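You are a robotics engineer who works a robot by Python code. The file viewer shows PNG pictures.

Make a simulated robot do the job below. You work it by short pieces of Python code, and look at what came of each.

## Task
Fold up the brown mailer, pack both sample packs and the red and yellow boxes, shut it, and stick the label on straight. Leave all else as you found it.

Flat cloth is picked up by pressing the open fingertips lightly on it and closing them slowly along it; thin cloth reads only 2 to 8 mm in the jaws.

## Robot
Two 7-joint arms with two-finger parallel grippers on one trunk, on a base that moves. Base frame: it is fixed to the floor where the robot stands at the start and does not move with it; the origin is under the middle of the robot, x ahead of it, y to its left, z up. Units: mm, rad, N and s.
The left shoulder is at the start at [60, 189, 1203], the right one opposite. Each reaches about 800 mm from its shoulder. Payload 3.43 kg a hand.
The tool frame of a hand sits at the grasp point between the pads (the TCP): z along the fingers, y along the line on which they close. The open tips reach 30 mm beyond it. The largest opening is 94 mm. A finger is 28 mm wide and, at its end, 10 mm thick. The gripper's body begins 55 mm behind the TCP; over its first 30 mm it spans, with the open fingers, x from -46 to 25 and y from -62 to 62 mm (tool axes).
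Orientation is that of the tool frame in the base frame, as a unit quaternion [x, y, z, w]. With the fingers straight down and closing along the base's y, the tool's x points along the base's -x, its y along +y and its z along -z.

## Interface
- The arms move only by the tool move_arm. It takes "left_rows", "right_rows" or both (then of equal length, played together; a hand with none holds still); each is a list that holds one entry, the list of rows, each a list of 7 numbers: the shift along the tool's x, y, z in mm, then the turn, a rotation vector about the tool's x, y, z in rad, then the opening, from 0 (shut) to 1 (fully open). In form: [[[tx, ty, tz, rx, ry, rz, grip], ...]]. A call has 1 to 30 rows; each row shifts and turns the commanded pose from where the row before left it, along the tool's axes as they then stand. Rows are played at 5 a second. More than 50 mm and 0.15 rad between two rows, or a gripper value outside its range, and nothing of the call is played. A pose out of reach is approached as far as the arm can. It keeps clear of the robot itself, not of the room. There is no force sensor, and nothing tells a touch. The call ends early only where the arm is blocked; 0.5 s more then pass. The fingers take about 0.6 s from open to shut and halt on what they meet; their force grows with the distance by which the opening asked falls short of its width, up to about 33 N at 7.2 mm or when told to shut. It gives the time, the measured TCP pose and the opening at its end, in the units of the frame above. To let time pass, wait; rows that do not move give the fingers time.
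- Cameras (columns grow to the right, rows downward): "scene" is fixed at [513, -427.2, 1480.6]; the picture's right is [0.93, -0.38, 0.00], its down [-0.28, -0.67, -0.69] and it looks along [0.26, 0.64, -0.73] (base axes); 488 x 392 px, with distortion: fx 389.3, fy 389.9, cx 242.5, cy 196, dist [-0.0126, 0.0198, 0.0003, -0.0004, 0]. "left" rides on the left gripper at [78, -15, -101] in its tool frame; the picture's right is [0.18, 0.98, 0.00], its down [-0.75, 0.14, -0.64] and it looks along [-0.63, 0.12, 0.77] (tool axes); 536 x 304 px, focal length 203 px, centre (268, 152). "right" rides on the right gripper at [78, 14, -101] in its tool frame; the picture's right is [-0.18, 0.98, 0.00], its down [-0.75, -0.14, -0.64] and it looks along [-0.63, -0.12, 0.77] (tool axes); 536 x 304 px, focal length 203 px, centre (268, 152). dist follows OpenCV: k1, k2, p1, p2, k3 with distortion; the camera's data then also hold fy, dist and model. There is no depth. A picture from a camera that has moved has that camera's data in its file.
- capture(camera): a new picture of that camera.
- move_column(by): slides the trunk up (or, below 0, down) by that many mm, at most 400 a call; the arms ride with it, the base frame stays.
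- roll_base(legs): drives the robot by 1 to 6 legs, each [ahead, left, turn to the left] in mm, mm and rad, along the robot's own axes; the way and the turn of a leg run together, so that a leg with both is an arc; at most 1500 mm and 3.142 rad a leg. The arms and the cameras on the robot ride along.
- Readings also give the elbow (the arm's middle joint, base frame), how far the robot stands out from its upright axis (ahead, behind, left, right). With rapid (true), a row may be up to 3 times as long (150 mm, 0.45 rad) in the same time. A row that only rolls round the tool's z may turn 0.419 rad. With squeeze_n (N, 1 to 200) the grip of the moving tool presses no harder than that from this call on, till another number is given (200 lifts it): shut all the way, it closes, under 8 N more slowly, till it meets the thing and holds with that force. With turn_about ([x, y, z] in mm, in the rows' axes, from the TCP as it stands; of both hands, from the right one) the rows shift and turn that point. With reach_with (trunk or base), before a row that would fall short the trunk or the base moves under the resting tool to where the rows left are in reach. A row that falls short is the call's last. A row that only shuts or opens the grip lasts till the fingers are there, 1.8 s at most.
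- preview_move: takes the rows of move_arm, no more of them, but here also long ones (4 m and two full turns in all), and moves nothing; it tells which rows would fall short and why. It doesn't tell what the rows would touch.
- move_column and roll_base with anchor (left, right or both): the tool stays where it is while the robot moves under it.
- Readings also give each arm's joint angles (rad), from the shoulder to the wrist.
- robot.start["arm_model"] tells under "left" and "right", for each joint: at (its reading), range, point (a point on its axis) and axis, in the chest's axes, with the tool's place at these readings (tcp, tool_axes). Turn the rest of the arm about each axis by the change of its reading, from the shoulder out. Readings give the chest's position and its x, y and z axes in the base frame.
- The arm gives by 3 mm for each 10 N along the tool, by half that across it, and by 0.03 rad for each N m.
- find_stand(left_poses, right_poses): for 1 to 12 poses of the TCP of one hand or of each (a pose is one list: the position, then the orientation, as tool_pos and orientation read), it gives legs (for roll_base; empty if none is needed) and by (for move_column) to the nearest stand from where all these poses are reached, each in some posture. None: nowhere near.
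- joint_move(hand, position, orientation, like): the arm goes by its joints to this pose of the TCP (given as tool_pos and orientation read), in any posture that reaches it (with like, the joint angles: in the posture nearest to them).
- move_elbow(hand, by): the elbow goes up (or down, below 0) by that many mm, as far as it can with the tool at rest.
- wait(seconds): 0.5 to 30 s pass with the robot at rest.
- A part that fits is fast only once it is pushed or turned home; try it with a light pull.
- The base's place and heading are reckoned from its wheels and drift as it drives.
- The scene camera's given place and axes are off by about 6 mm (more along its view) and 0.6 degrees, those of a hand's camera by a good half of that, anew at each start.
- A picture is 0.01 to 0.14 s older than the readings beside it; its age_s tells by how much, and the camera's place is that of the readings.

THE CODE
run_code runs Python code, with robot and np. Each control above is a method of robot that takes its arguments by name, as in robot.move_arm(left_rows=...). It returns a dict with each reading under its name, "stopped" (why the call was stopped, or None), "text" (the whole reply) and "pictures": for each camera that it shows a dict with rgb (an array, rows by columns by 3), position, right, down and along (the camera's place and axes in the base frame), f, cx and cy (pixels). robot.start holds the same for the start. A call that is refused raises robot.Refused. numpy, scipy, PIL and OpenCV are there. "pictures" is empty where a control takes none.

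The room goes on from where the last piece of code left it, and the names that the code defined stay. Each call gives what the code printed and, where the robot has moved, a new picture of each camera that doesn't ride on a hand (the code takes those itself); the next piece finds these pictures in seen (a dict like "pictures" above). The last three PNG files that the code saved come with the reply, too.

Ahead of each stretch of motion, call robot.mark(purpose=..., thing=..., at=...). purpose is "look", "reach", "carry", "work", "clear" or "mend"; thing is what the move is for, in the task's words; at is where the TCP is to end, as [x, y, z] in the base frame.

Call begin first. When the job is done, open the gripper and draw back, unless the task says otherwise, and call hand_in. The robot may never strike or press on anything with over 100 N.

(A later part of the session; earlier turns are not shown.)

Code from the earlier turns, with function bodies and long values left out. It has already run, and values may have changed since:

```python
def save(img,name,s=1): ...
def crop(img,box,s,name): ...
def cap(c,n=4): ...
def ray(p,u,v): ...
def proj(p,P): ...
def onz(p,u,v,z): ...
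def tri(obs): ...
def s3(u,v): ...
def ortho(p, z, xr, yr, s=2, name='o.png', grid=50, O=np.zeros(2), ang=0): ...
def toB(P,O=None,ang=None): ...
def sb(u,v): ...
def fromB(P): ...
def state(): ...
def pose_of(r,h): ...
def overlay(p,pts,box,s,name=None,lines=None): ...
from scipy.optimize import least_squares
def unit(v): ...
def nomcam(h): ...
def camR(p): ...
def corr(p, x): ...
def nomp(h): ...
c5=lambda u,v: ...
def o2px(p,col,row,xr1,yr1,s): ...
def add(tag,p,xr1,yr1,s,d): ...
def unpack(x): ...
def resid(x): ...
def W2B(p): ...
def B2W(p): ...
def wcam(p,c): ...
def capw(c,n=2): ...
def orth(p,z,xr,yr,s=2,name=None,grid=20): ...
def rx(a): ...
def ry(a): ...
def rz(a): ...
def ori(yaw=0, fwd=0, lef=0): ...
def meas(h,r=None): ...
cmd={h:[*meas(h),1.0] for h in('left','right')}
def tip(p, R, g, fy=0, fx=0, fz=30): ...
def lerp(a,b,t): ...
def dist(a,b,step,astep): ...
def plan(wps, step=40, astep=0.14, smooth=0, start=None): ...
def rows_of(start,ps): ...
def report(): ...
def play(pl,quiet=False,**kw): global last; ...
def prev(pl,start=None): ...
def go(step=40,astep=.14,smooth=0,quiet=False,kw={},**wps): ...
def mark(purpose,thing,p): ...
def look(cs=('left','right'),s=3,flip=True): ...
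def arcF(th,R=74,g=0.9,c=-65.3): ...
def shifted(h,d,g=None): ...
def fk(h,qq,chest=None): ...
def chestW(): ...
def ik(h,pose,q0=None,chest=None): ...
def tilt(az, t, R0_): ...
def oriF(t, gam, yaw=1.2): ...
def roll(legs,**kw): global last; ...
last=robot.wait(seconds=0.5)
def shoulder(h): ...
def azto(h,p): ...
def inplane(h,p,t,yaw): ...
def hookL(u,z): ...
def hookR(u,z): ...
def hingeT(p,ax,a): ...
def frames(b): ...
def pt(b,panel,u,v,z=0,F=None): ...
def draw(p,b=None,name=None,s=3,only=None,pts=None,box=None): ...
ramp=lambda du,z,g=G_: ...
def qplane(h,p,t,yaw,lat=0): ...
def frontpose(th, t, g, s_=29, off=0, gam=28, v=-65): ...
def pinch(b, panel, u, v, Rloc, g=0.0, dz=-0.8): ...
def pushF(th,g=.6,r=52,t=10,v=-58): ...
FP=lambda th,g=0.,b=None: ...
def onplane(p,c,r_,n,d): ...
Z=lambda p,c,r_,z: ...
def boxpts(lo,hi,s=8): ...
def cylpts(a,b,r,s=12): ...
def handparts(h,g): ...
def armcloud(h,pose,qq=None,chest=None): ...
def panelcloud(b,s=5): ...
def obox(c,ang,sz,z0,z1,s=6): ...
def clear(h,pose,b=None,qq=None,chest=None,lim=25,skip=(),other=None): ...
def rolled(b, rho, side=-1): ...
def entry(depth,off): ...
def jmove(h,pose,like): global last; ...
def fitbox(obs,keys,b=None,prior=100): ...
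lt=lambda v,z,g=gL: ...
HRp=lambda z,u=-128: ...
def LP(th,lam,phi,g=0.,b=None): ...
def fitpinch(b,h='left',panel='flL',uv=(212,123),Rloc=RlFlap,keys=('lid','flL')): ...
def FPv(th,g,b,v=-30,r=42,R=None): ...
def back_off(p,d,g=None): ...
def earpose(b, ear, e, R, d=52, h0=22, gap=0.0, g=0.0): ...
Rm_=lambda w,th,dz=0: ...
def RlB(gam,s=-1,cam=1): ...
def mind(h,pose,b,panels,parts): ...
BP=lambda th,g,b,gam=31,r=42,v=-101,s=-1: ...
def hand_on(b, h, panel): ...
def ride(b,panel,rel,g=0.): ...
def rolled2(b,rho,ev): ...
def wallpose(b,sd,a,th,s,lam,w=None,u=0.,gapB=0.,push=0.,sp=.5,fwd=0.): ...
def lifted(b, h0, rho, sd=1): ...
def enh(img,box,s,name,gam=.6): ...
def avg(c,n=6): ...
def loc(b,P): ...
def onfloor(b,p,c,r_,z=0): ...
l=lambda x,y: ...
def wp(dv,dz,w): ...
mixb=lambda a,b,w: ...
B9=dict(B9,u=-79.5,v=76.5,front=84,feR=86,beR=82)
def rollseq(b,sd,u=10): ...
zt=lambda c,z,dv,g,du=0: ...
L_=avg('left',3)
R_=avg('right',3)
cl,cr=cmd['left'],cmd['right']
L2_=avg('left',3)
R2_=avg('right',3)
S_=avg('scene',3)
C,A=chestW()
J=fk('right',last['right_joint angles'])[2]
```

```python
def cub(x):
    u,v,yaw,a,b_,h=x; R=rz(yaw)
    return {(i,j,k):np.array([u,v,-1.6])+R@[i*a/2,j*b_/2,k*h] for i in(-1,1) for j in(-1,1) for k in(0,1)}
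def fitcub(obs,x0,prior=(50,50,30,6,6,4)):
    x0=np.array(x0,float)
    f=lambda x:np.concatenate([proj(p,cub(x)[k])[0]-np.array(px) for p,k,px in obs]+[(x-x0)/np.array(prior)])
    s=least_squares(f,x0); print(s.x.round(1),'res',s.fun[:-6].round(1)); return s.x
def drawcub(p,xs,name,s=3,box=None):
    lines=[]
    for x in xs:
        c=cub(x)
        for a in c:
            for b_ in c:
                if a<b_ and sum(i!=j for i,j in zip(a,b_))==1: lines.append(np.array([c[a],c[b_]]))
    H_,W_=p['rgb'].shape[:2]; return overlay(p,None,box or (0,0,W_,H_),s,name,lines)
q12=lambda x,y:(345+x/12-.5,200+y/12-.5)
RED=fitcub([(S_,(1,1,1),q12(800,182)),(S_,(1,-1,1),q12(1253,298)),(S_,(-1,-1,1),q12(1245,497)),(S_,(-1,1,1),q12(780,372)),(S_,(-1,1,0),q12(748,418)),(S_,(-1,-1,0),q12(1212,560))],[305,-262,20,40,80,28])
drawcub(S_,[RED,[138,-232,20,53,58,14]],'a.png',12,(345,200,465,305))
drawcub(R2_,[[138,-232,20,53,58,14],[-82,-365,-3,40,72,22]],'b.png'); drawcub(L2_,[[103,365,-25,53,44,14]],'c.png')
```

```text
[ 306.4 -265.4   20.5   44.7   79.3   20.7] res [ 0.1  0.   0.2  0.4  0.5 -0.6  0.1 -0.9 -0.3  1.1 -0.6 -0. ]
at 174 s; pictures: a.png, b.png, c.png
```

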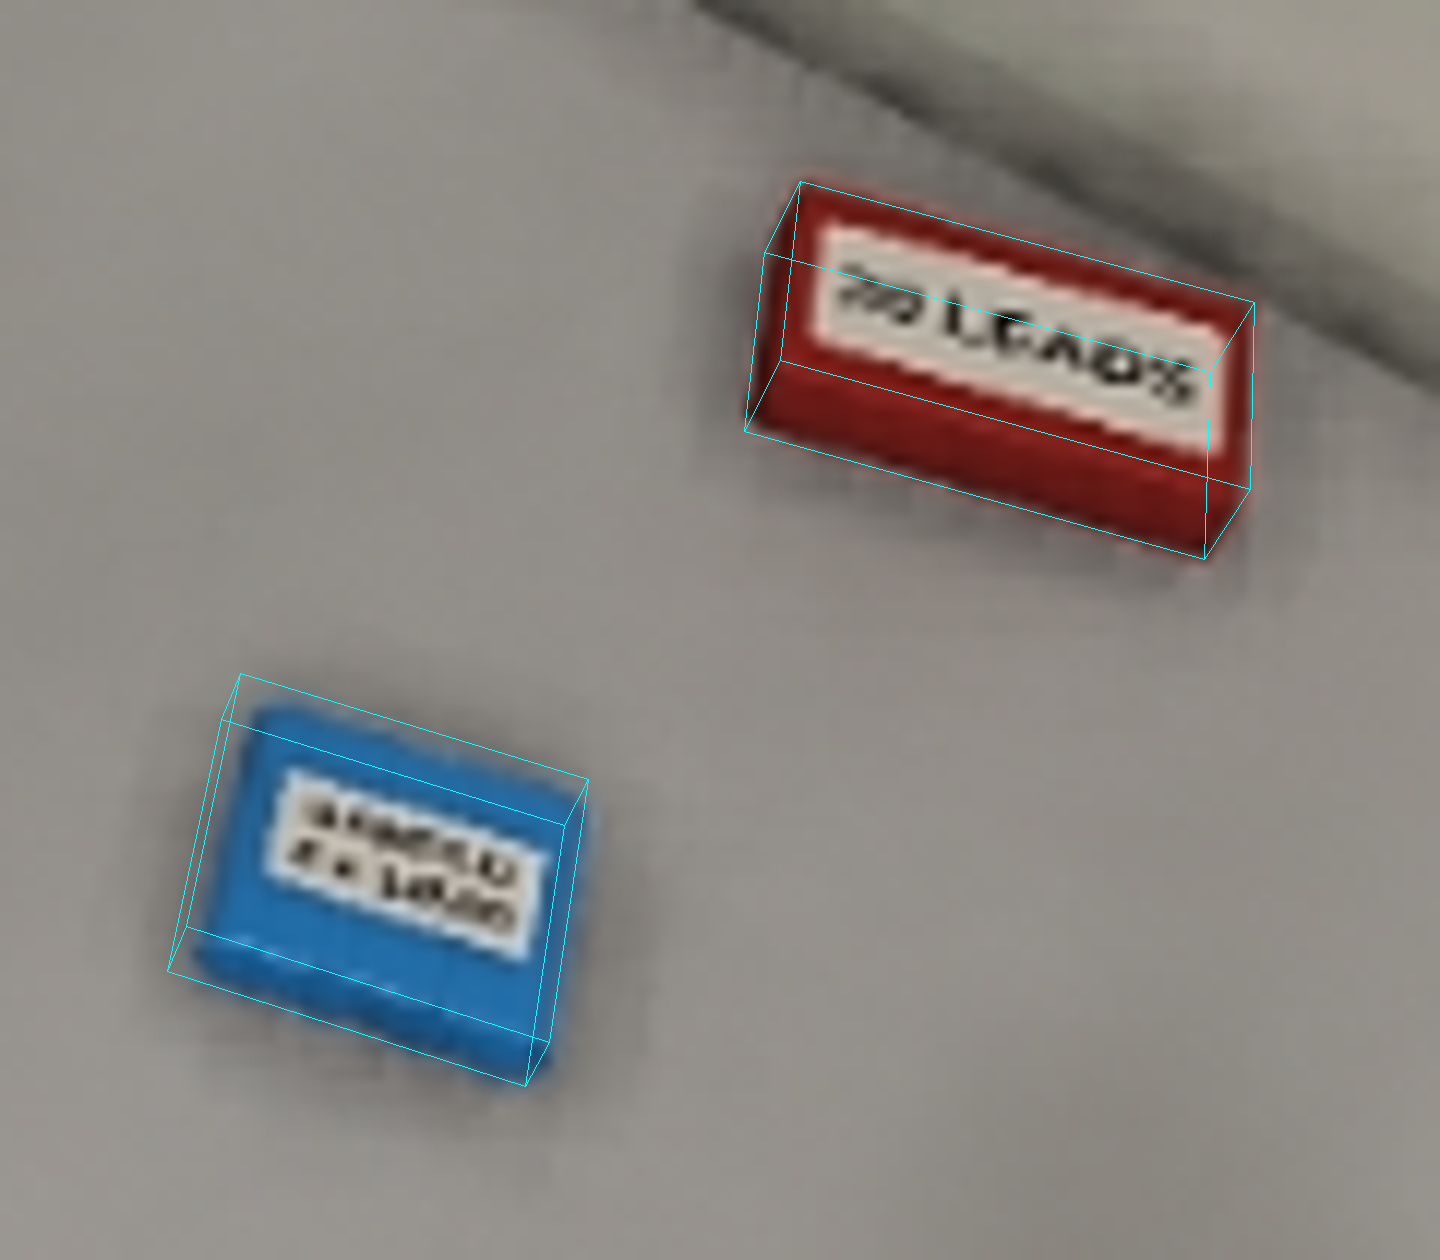

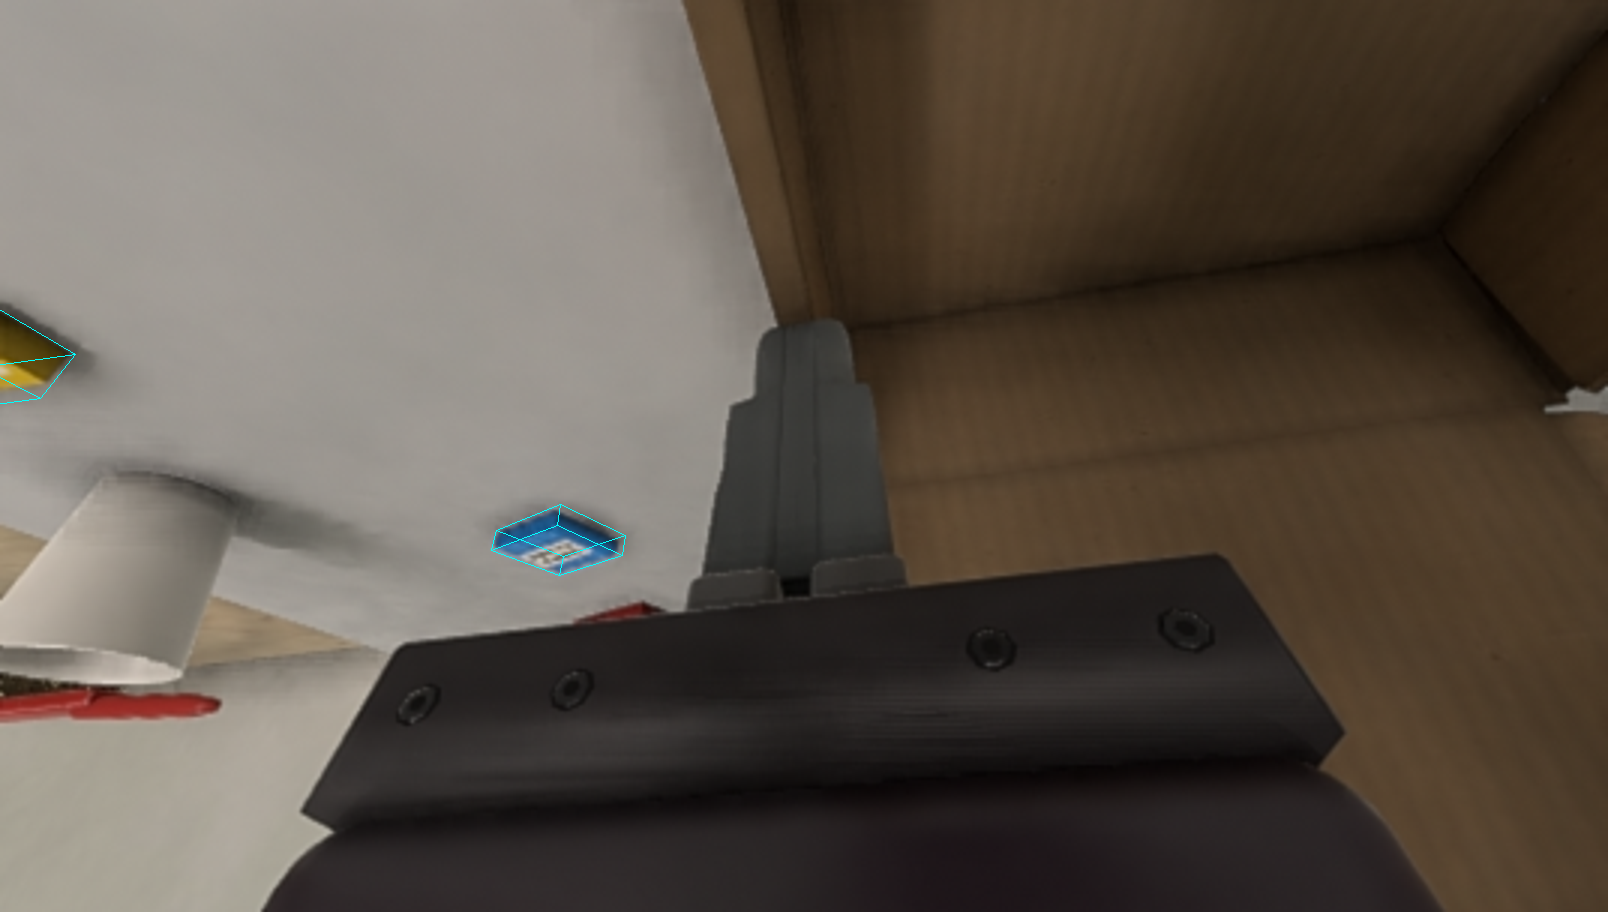

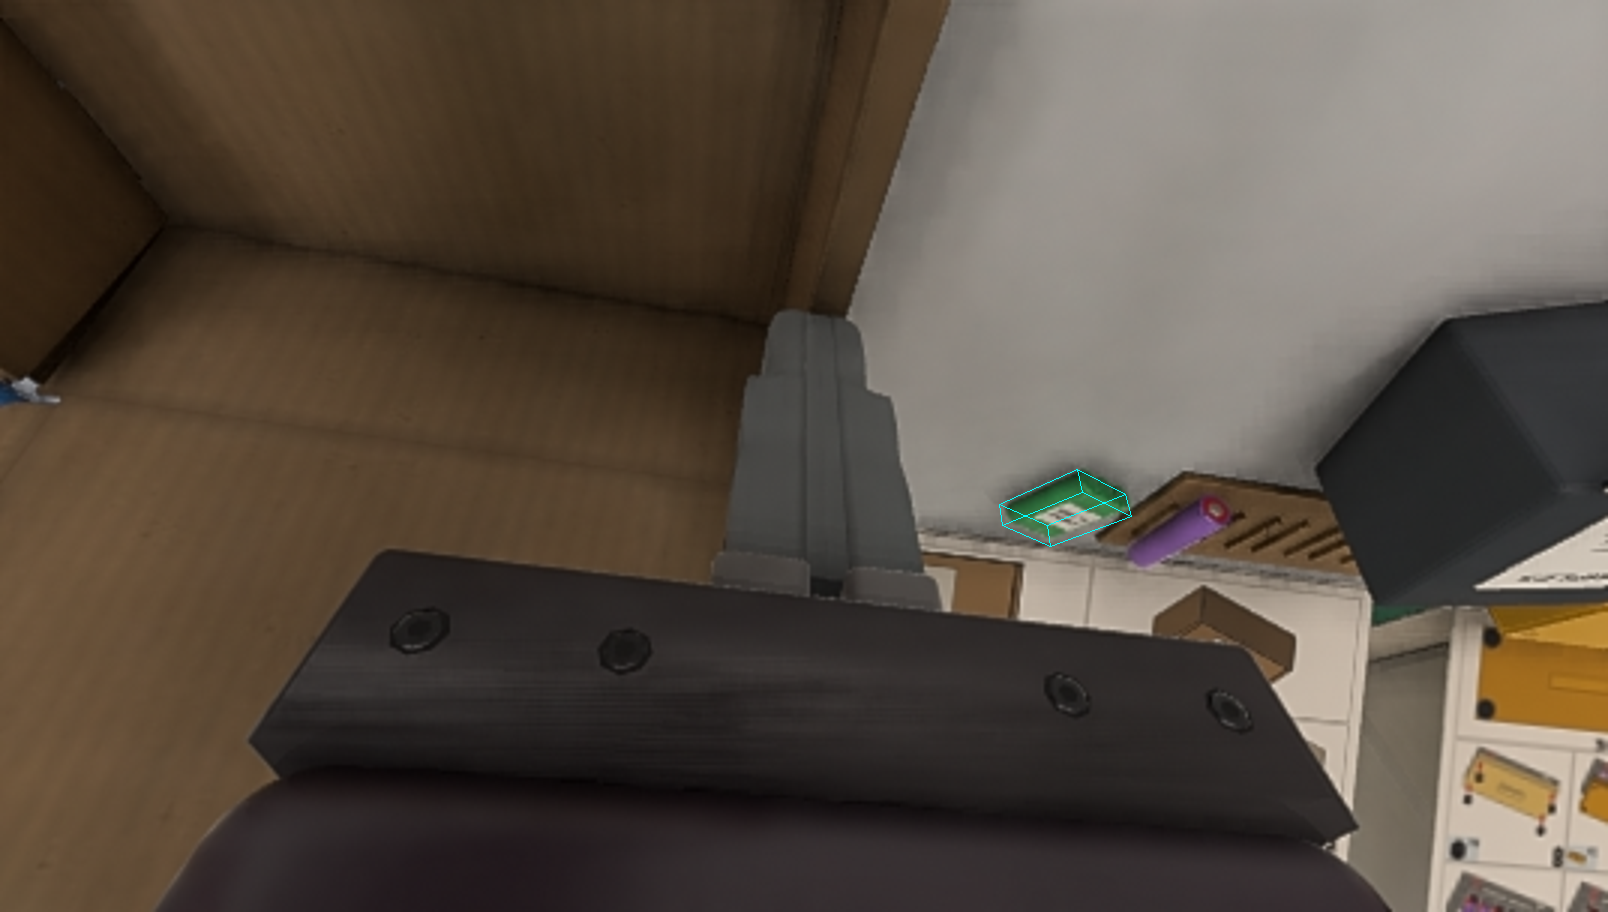

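```python
BX=dict(B9,u=-80,v=76.3,outR=90,spR=90,inR=90,feR=90,beR=90,feL=90,beL=90,front=84,back=85,lid=-2)
GRN=np.array([103,365,-25,53,44,14.]); BLU=np.array([136,-234,20,52,57,14.]); YEL=np.array([-82,-365,-3,40,72,15.])
def grasp(x,lean,g,z=None,du=0): 
    return tip(np.array([x[0],x[1],(3.2+14*np.sin(np.radians(lean))-1.6) if z is None else z])+rz(x[2])@[du,0,0],rz(x[2])@ori(0,lean),g)
C,A=chestW(); ch=(C+[85,0,0],A)
for lean in(12,16,20):
    p=grasp(GRN,lean,.65); qq,er=ik('left',p,None,ch); print(lean,qq.round(2),round(er,1),clear('left',p,BX,qq,ch,lim=30))
for lean in(26,28,30):
    p=grasp(RED,lean,1,du=3); qq,er=ik('right',p,[0.1,1.2,0.3,.5,0,-.3,0],ch); print(lean,qq.round(2),round(er,1),clear('right',p,BX,qq,ch,lim=30))
sh=lambda p,d,g=None:[p[0]+np.array(d,float),p[1],p[2] if g is None else g]
Gh=sh(grasp(GRN,16,.65),[-85-12,0,105]); Rh=sh(grasp(RED,28,1,du=3),[-85-35,-12,80])
cl,cr=cmd['left'],cmd['right']
Ls=[sh(cl,[0,4,28],.1),[np.array([-62,275,160.]),lerp(cl,Gh,.5)[1],.4],Gh]; Rs=[sh(cr,[0,-4,28],.15),[np.array([-20,-170,150.]),lerp(cr,Rh,.45)[1],.6],Rh]
pl=plan({'left':Ls,'right':Rs},step=45,astep=.14,smooth=1); r=prev(pl)
print([clear('left',p,BX,lim=22) for p in pl['left']]); print([clear('right',p,BX,lim=22) for p in pl['right']])
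```

```text
12 [ 0.44  1.14  0.14  1.52 -2.46 -0.25  1.61] 0.0 finger-table 3, finger-green 11
16 [ 0.47  1.15  0.12  1.58 -2.06 -0.25  1.19] 0.0 finger-table 3, finger-green 11, cam-stand 29
20 [ 0.5   1.12  0.18  1.58 -1.74 -0.28  0.85] 0.0 finger-table 3, finger-green 11, cam-stand 19
26 [ 0.23  1.68 -0.06  0.54 -2.72 -0.64  2.26] 0.0 finger-table 3, finger-red 5, finger-wall 25
28 [ 0.23  1.64 -0.04  0.63 -2.63 -0.56  2.16] 0.0 finger-table 3, finger-red 5, finger-wall 25
30 [ 0.24  1.61 -0.04  0.7  -2.52 -0.51  2.05] 0.0 finger-table 3, finger-red 5, finger-wall 25
9 rows: every row is in reach
['', '', '', '', '', '', '', '', '']
['', '', '', '', '', '', '', '', '']
at 174 s; pictures: scene
```

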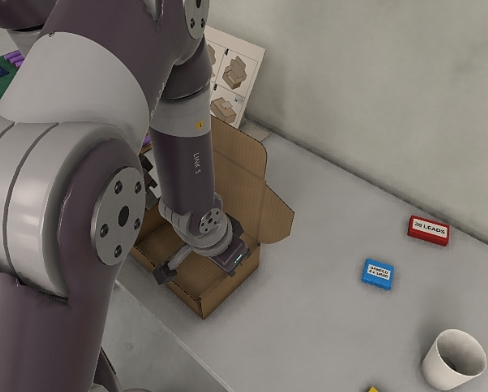

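```python
def trace(h,rows,q0=None,chest=None):
    qq=np.array(last[h+'_joint angles'] if q0 is None else q0)
    for p in rows:
        qq,er=ik(h,p,qq,chest); print('  ',h[0],p[0].round(),qq.round(2),round(er,1))
    return qq
trace('left',pl['left']); trace('right',pl['right'])
```

```text
l [-76. 205. 131.] [ 0.01  0.24  0.91  1.82 -0.09 -0.15  0.05] 0.0
   l [-71. 229. 143.] [ 0.11  0.34  0.71  1.94 -0.4  -0.16  0.2 ] 0.0
   l [-66. 253. 152.] [ 0.21  0.45  0.49  2.05 -0.69 -0.16  0.33] 0.0
   l [-57. 275. 154.] [ 0.28  0.59  0.28  2.11 -0.96 -0.17  0.48] 0.0
   l [-48. 297. 155.] [ 0.34  0.71  0.07  2.16 -1.31 -0.17  0.72] 0.0
   l [-36. 315. 151.] [ 0.38  0.81 -0.05  2.15 -1.64 -0.18  0.97] 0.0
   l [-25. 333. 147.] [ 0.42  0.88 -0.12  2.09 -1.95 -0.21  1.21] 0.0
   l [-13. 351. 143.] [ 0.45  0.93 -0.15  2.02 -2.18 -0.26  1.37] 0.0
   l [ -1. 368. 139.] [ 0.48  0.99 -0.17  1.93 -2.35 -0.31  1.48] 0.0
   r [-74. -58. 130.] [-0.39  0.7   0.21  2.17  0.43 -0.27 -0.07] 0.0
   r [-55. -97. 139.] [-0.24  0.67  0.22  2.17  0.2  -0.27 -0.03] 0.0
   r [ -37. -136.  145.] [-0.09  0.67  0.2   2.16 -0.06 -0.26  0.04] 0.0
   r [  -5. -166.  143.] [ 0.02  0.75  0.13  2.09 -0.35 -0.22  0.18] 0.0
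   r [  27. -195.  141.] [ 0.11  0.86 -0.    2.03 -0.76 -0.19  0.46] 0.0
   r [  64. -217.  135.] [ 0.16  1.   -0.13  1.92 -1.29 -0.18  0.91] 0.0
   r [ 101. -239.  128.] [ 0.2   1.11 -0.19  1.76 -1.83 -0.22  1.39] 0.0
   r [ 139. -260.  121.] [ 0.24  1.23 -0.22  1.55 -2.19 -0.31  1.7 ] 0.0
   r [ 176. -281.  115.] [ 0.27  1.37 -0.26  1.29 -2.42 -0.43  1.9 ] 0.0
at 174 s; pictures: none, as the robot has not moved
```

```python
mark('reach','green sample pack and red box',grasp(RED,28,1)[0])
play(pl)
roll([[85,0,0]])
V=look(['left','right','scene'])
drawcub(V['left'],[GRN],'left.png'); drawcub(V['right'],[RED,BLU],'right.png')
```

```text
left tcp [ -4.3 368.5 137.6] err [-2.8 -0.  -1.7] rot [-0.2 -0.   0.1] w 60.8 q [ 0.5   0.98 -0.17  1.96 -2.29 -0.3   1.41]
right tcp [ 176.6 -283.1  117.1] err [ 0.5 -1.8  2.4] rot [ 0.  -0.1  0. ] w 93.9 q [ 0.28  1.36 -0.27  1.32 -2.39 -0.42  1.86]
None
[ 264.9   -194.8      0.452] [ 337.8  -159.6     0.46]
left tcp [ 78.4 368.9 138.6] err [ 1.8 -2.9 -0.7] rot [-0.1 -0.1 -0.3] w 60.8 q [ 0.5   0.98 -0.17  1.96 -2.29 -0.3   1.41]
right tcp [ 260.7 -282.2  117. ] err [ 1.3 -5.5  2.3] rot [ 0.1 -0.2 -0.3] w 93.9 q [ 0.27  1.36 -0.27  1.32 -2.38 -0.42  1.85]
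at 178 s; pictures: scene, scene.png, left.png, right.png
```

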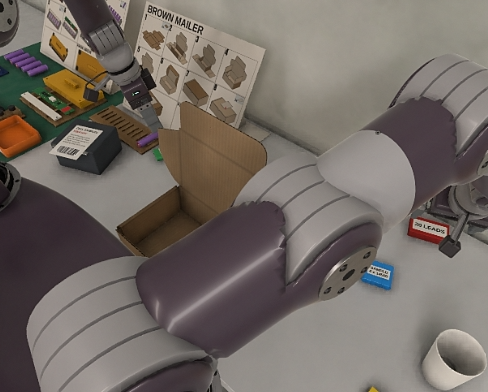

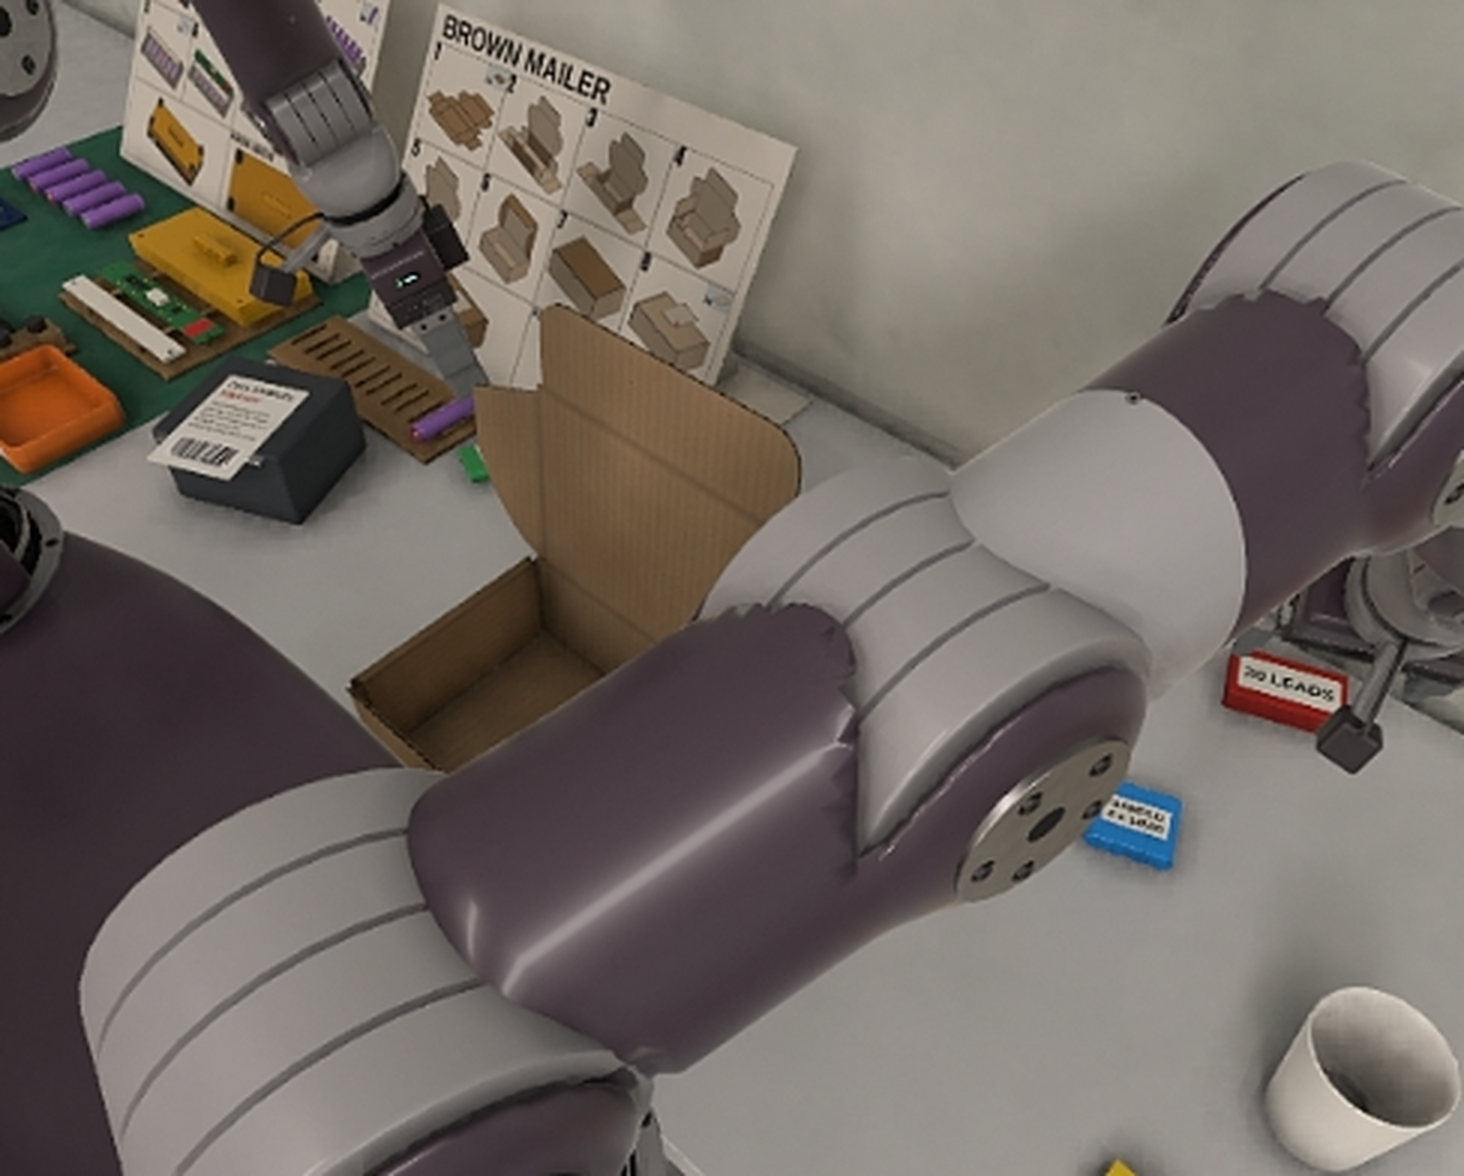

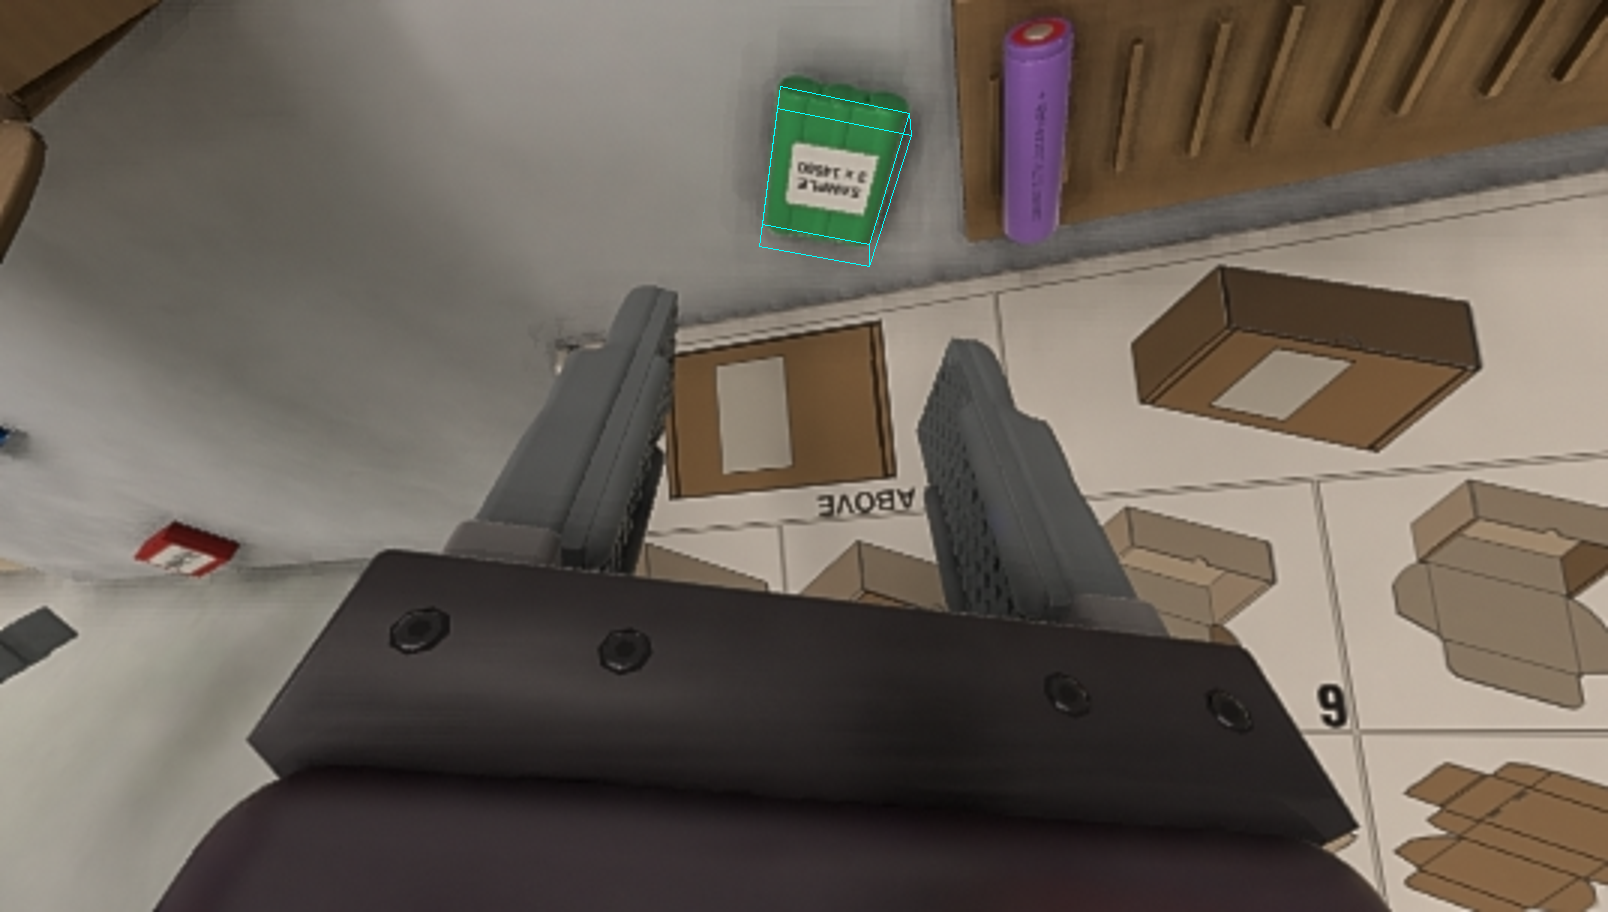

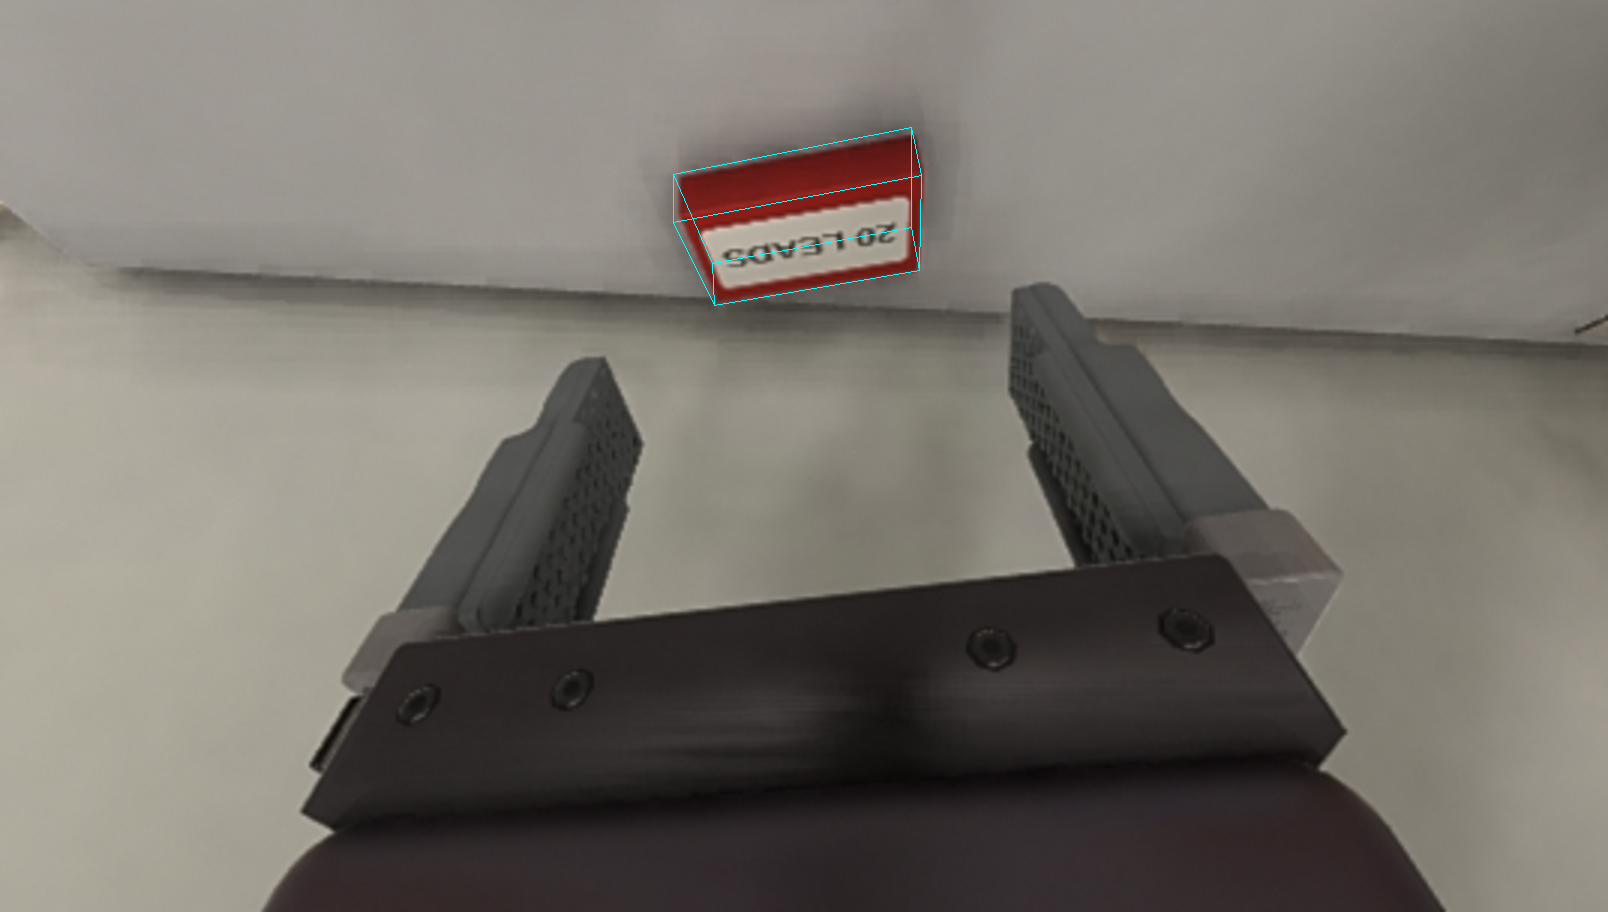

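```python
VG=avg('left',4)
def resync(h,e):
    P,Rm=meas(h); cmd[h]=[P-np.array(e,float),Rm,cmd[h][2]]
resync('left',[-2.8,0,-1.7]); resync('right',[.5,-1.8,2.4])
def quad(p,cs,z):
    P=np.array([Z(p,*s3(*c),z) for c in cs]); c=P.mean(0)
    e=[P[(i+1)%4]-P[i] for i in range(4)]; a=np.degrees(np.arctan2([x[1] for x in e],[x[0] for x in e]))
    print('centre',c.round(1),'sides',[round(np.linalg.norm(x),1) for x in e],'dirs',a.round(1)); return c
quad(V['left'],[(792,142),(879,156),(865,214),(787,202)],12.8)
quad(V['right'],[(700,231),(908,197),(909,257),(724,291)],19.6)
quad(V['right'],[(686,221),(922,178),(920,269),(717,304)],19.6)
for c in((968,242),(953,0)): print(Z(V['left'],*s3(*c),1))
```

```text
centre [ 19.  209.6  12.8] sides [np.float64(8.3), np.float64(7.8), np.float64(7.7), np.float64(7.4)] dirs [  67.3  -59.5 -112.4  124.7]
centre [ 263.9 -403.6   19.6] sides [np.float64(17.2), np.float64(5.8), np.float64(16.1), np.float64(5.4)] dirs [107.  -24.7 -71.9 166.7]
centre [ 263.9 -403.5   19.6] sides [np.float64(19.7), np.float64(8.9), np.float64(17.6), np.float64(7.5)] dirs [107.9 -25.9 -72.4 165.3]
[ 30.089 207.598   1.   ]
[ 11.408 227.015   1.   ]
at 178 s; pictures: none, as the robot has not moved
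```

```python
def quad(p,cs,z):
    P=np.array([Z(p,*c,z) for c in cs]); c=P.mean(0)
    e=[P[(i+1)%4]-P[i] for i in range(4)]; a=np.degrees(np.arctan2([x[1] for x in e],[x[0] for x in e]))
    print('centre',c.round(1),'sides',[float(round(np.linalg.norm(x),1)) for x in e],'dirs',a.round(1)); return c
quad(V['left'],[(792,142),(879,156),(865,214),(787,202)],12.8)
quad(V['left'],[(780,88),(911,108),(868,248),(764,230)],6)
quad(V['right'],[(700,231),(908,197),(909,257),(724,291)],19.6)
quad(V['right'],[(686,221),(922,178),(920,269),(717,304)],19.6)
for c in((968,242),(953,0)): print(Z(V['left'],*c,1))
```

```text
centre [ 96.8 367.2  12.8] sides [29.3, 22.0, 28.6, 22.0] dirs [  67.3  -22.6 -112.8  159.2]
centre [ 99.2 366.1   6. ] sides [42.6, 54.6, 41.6, 52.8] dirs [  68.1  -24.9 -114.3  156.2]
centre [ 304.8 -264.6   19.6] sides [67.8, 28.5, 69.0, 31.4] dirs [ 108.7   20.9  -68.8 -161.4]
centre [ 305.4 -264.3   19.6] sides [75.0, 42.8, 77.8, 43.6] dirs [ 109.9   20.4  -69.5 -163.3]
[141.988 412.539   1.   ]
[ 57.858 412.251   1.   ]
at 178 s; pictures: none, as the robot has not moved
```

```python
GRN=np.array([98,366.6,-22.6,53,42,14.]); RED=np.array([305.2,-264.4,20.4,43,77,21.])
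gG=grasp(GRN,16,.6,du=1); gR=grasp(RED,28,1,z=9,du=4)
eL=np.array([-2.8,0,-1.]); eR=np.array([.5,-1.8,2.4])
Ls=[sh(gG,-eL+[0,0,45]),sh(gG,-eL+[0,0,8])]; Rs=[sh(gR,-eR+[-10,-4,42]),sh(gR,-eR+[-2,-1,8])]
pl=plan({'left':Ls,'right':Rs},step=30); r=prev(plan({'left':Ls+[sh(gG,-eL)],'right':Rs+[sh(gR,-eR)]},step=30))
mark('reach','green sample pack and red box',gR[0])
play(pl)
print((meas('left')[0]-gG[0]).round(1),(meas('right')[0]-gR[0]).round(1))
V=look(['left','right'])
```

```text
4 rows: every row is in reach
left tcp [ 92.2 370.   42.5] err [-1.9  0.6 -0.8] rot [0.  0.2 0.2] w 57.3 q [ 0.48  1.22 -0.07  1.74 -1.92 -0.22  1.09]
right tcp [ 294.1 -269.    44.6] err [ 0.9 -1.9  3.5] rot [ 0.   0.5 -0.3] w 93.9 q [ 0.23  1.67 -0.26  0.88 -2.58 -0.51  2.1 ]
[0.9 0.6 8.2] [-1.6 -1.1  9.1]
at 180 s; pictures: scene, left.png, right.png
```

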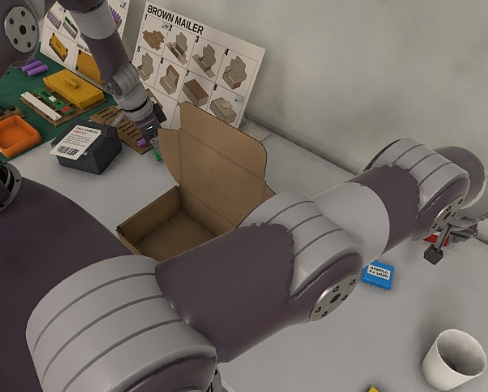

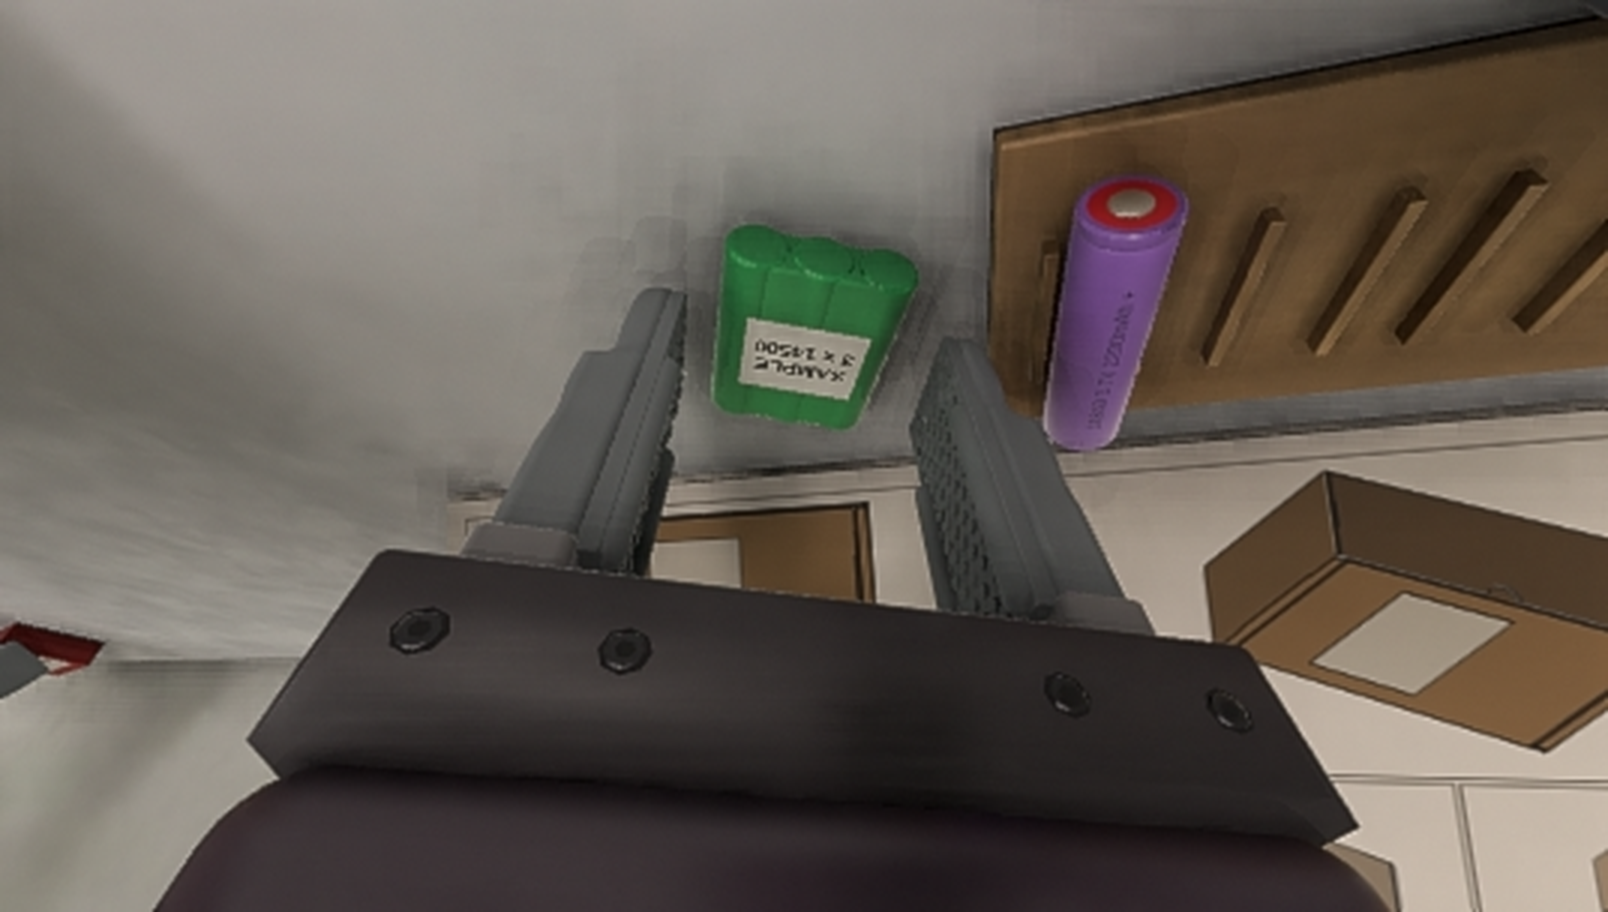

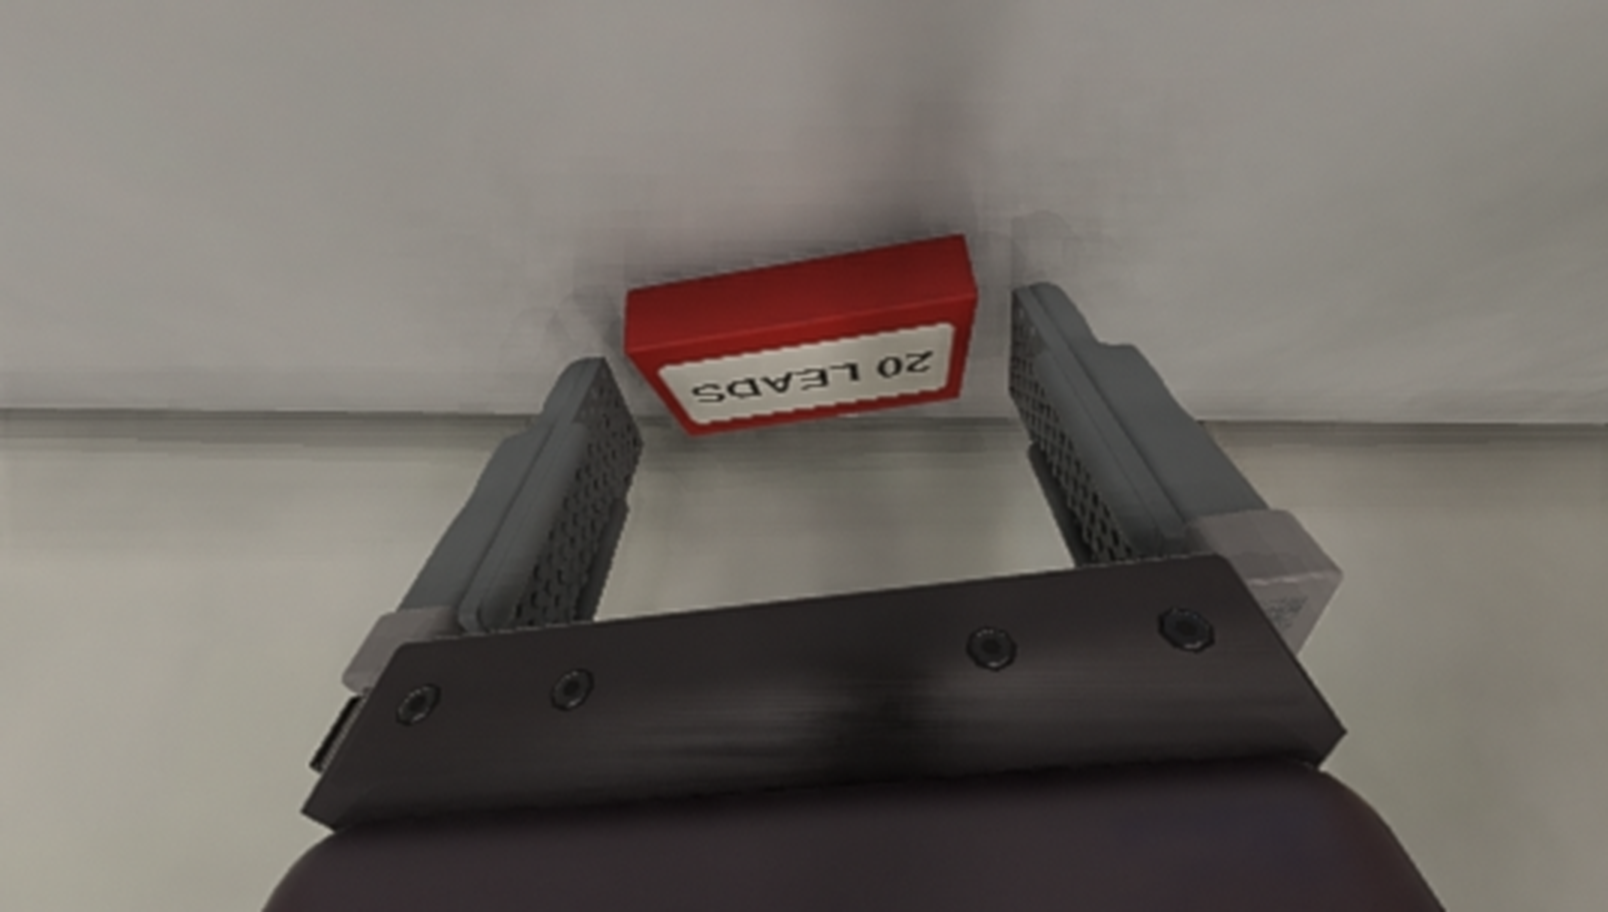

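```python
pL=sh(gG,[1.9,-.8,.8]); pR=sh(gR,[-.9,1.4,-3.5])
play({'left':[pL],'right':[pR]},True)
play({'left':[sh(pL,[0,0,0],0)],'right':[sh(pR,[0,0,0],0)]},squeeze_n=20)
relG=(meas('left')[0].copy(),meas('left')[1].copy()); relRd=(meas('right')[0].copy(),meas('right')[1].copy())
```

```text
left tcp [ 90.6 368.5  33.7] err [-2.6 -0.1 -1.4] rot [-0.1  0.4  0.1] w 42.2 q [ 0.48  1.23 -0.06  1.72 -1.91 -0.22  1.07]
right tcp [ 296.7 -268.    34.2] err [ 1.9 -1.5  2.2] rot [-0.3  0.3 -0.3] w 78.9 q [ 0.23  1.71 -0.26  0.83 -2.6  -0.51  2.13]
at 182 s; pictures: scene
```

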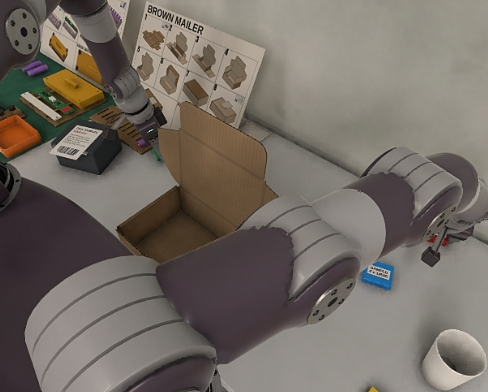

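```python
mark('carry','green sample pack and red box',[BX['u']+40,BX['v']+42,35])
cl,cr=cmd['left'],cmd['right']
go(left=[sh(cl,[-2,0,45]),sh(cl,[-8,-4,112])],right=[sh(cr,[-6,0,45]),sh(cr,[-40,6,112])],step=40)
errs={h:meas(h)[0]-cmd[h][0] for h in cmd}
roll([[-85,0,0]])
for h in cmd: resync(h,errs[h])
V=look(['left','right','scene'])
draw(V['left'],BX,'left.png'); draw(V['right'],BX,'right.png'); draw(V['scene'],BX,'scene.png')
```

```text
left tcp [ 81.7 364.7 145.6] err [-3.5  0.1 -1.5] rot [-0.1  0.4  0.1] w 42.2 q [ 0.48  0.95 -0.15  1.96 -2.34 -0.3   1.52]
right tcp [ 254.9 -263.8  146. ] err [ 0.  -3.3  2. ] rot [-0.5  0.2 -0.3] w 73.2 q [ 0.24  1.23 -0.21  1.4  -2.41 -0.4   1.92]
None
[ 337.7  -159.7     0.46] [ 267.6   -198.5      0.454]
left tcp [ -0.8 368.  144.8] err [-8.  10.2 -2.3] rot [-0.1  0.2  0.5] w 42.2 q [ 0.48  0.95 -0.15  1.96 -2.33 -0.29  1.5 ]
right tcp [ 174.3 -261.1  144.2] err [1.1 7.3 0.2] rot [-0.3  0.3  0.2] w 14.5 q [ 0.24  1.23 -0.21  1.4  -2.41 -0.4   1.92]
at 186 s; pictures: scene, left.png, right.png, scene.png
```

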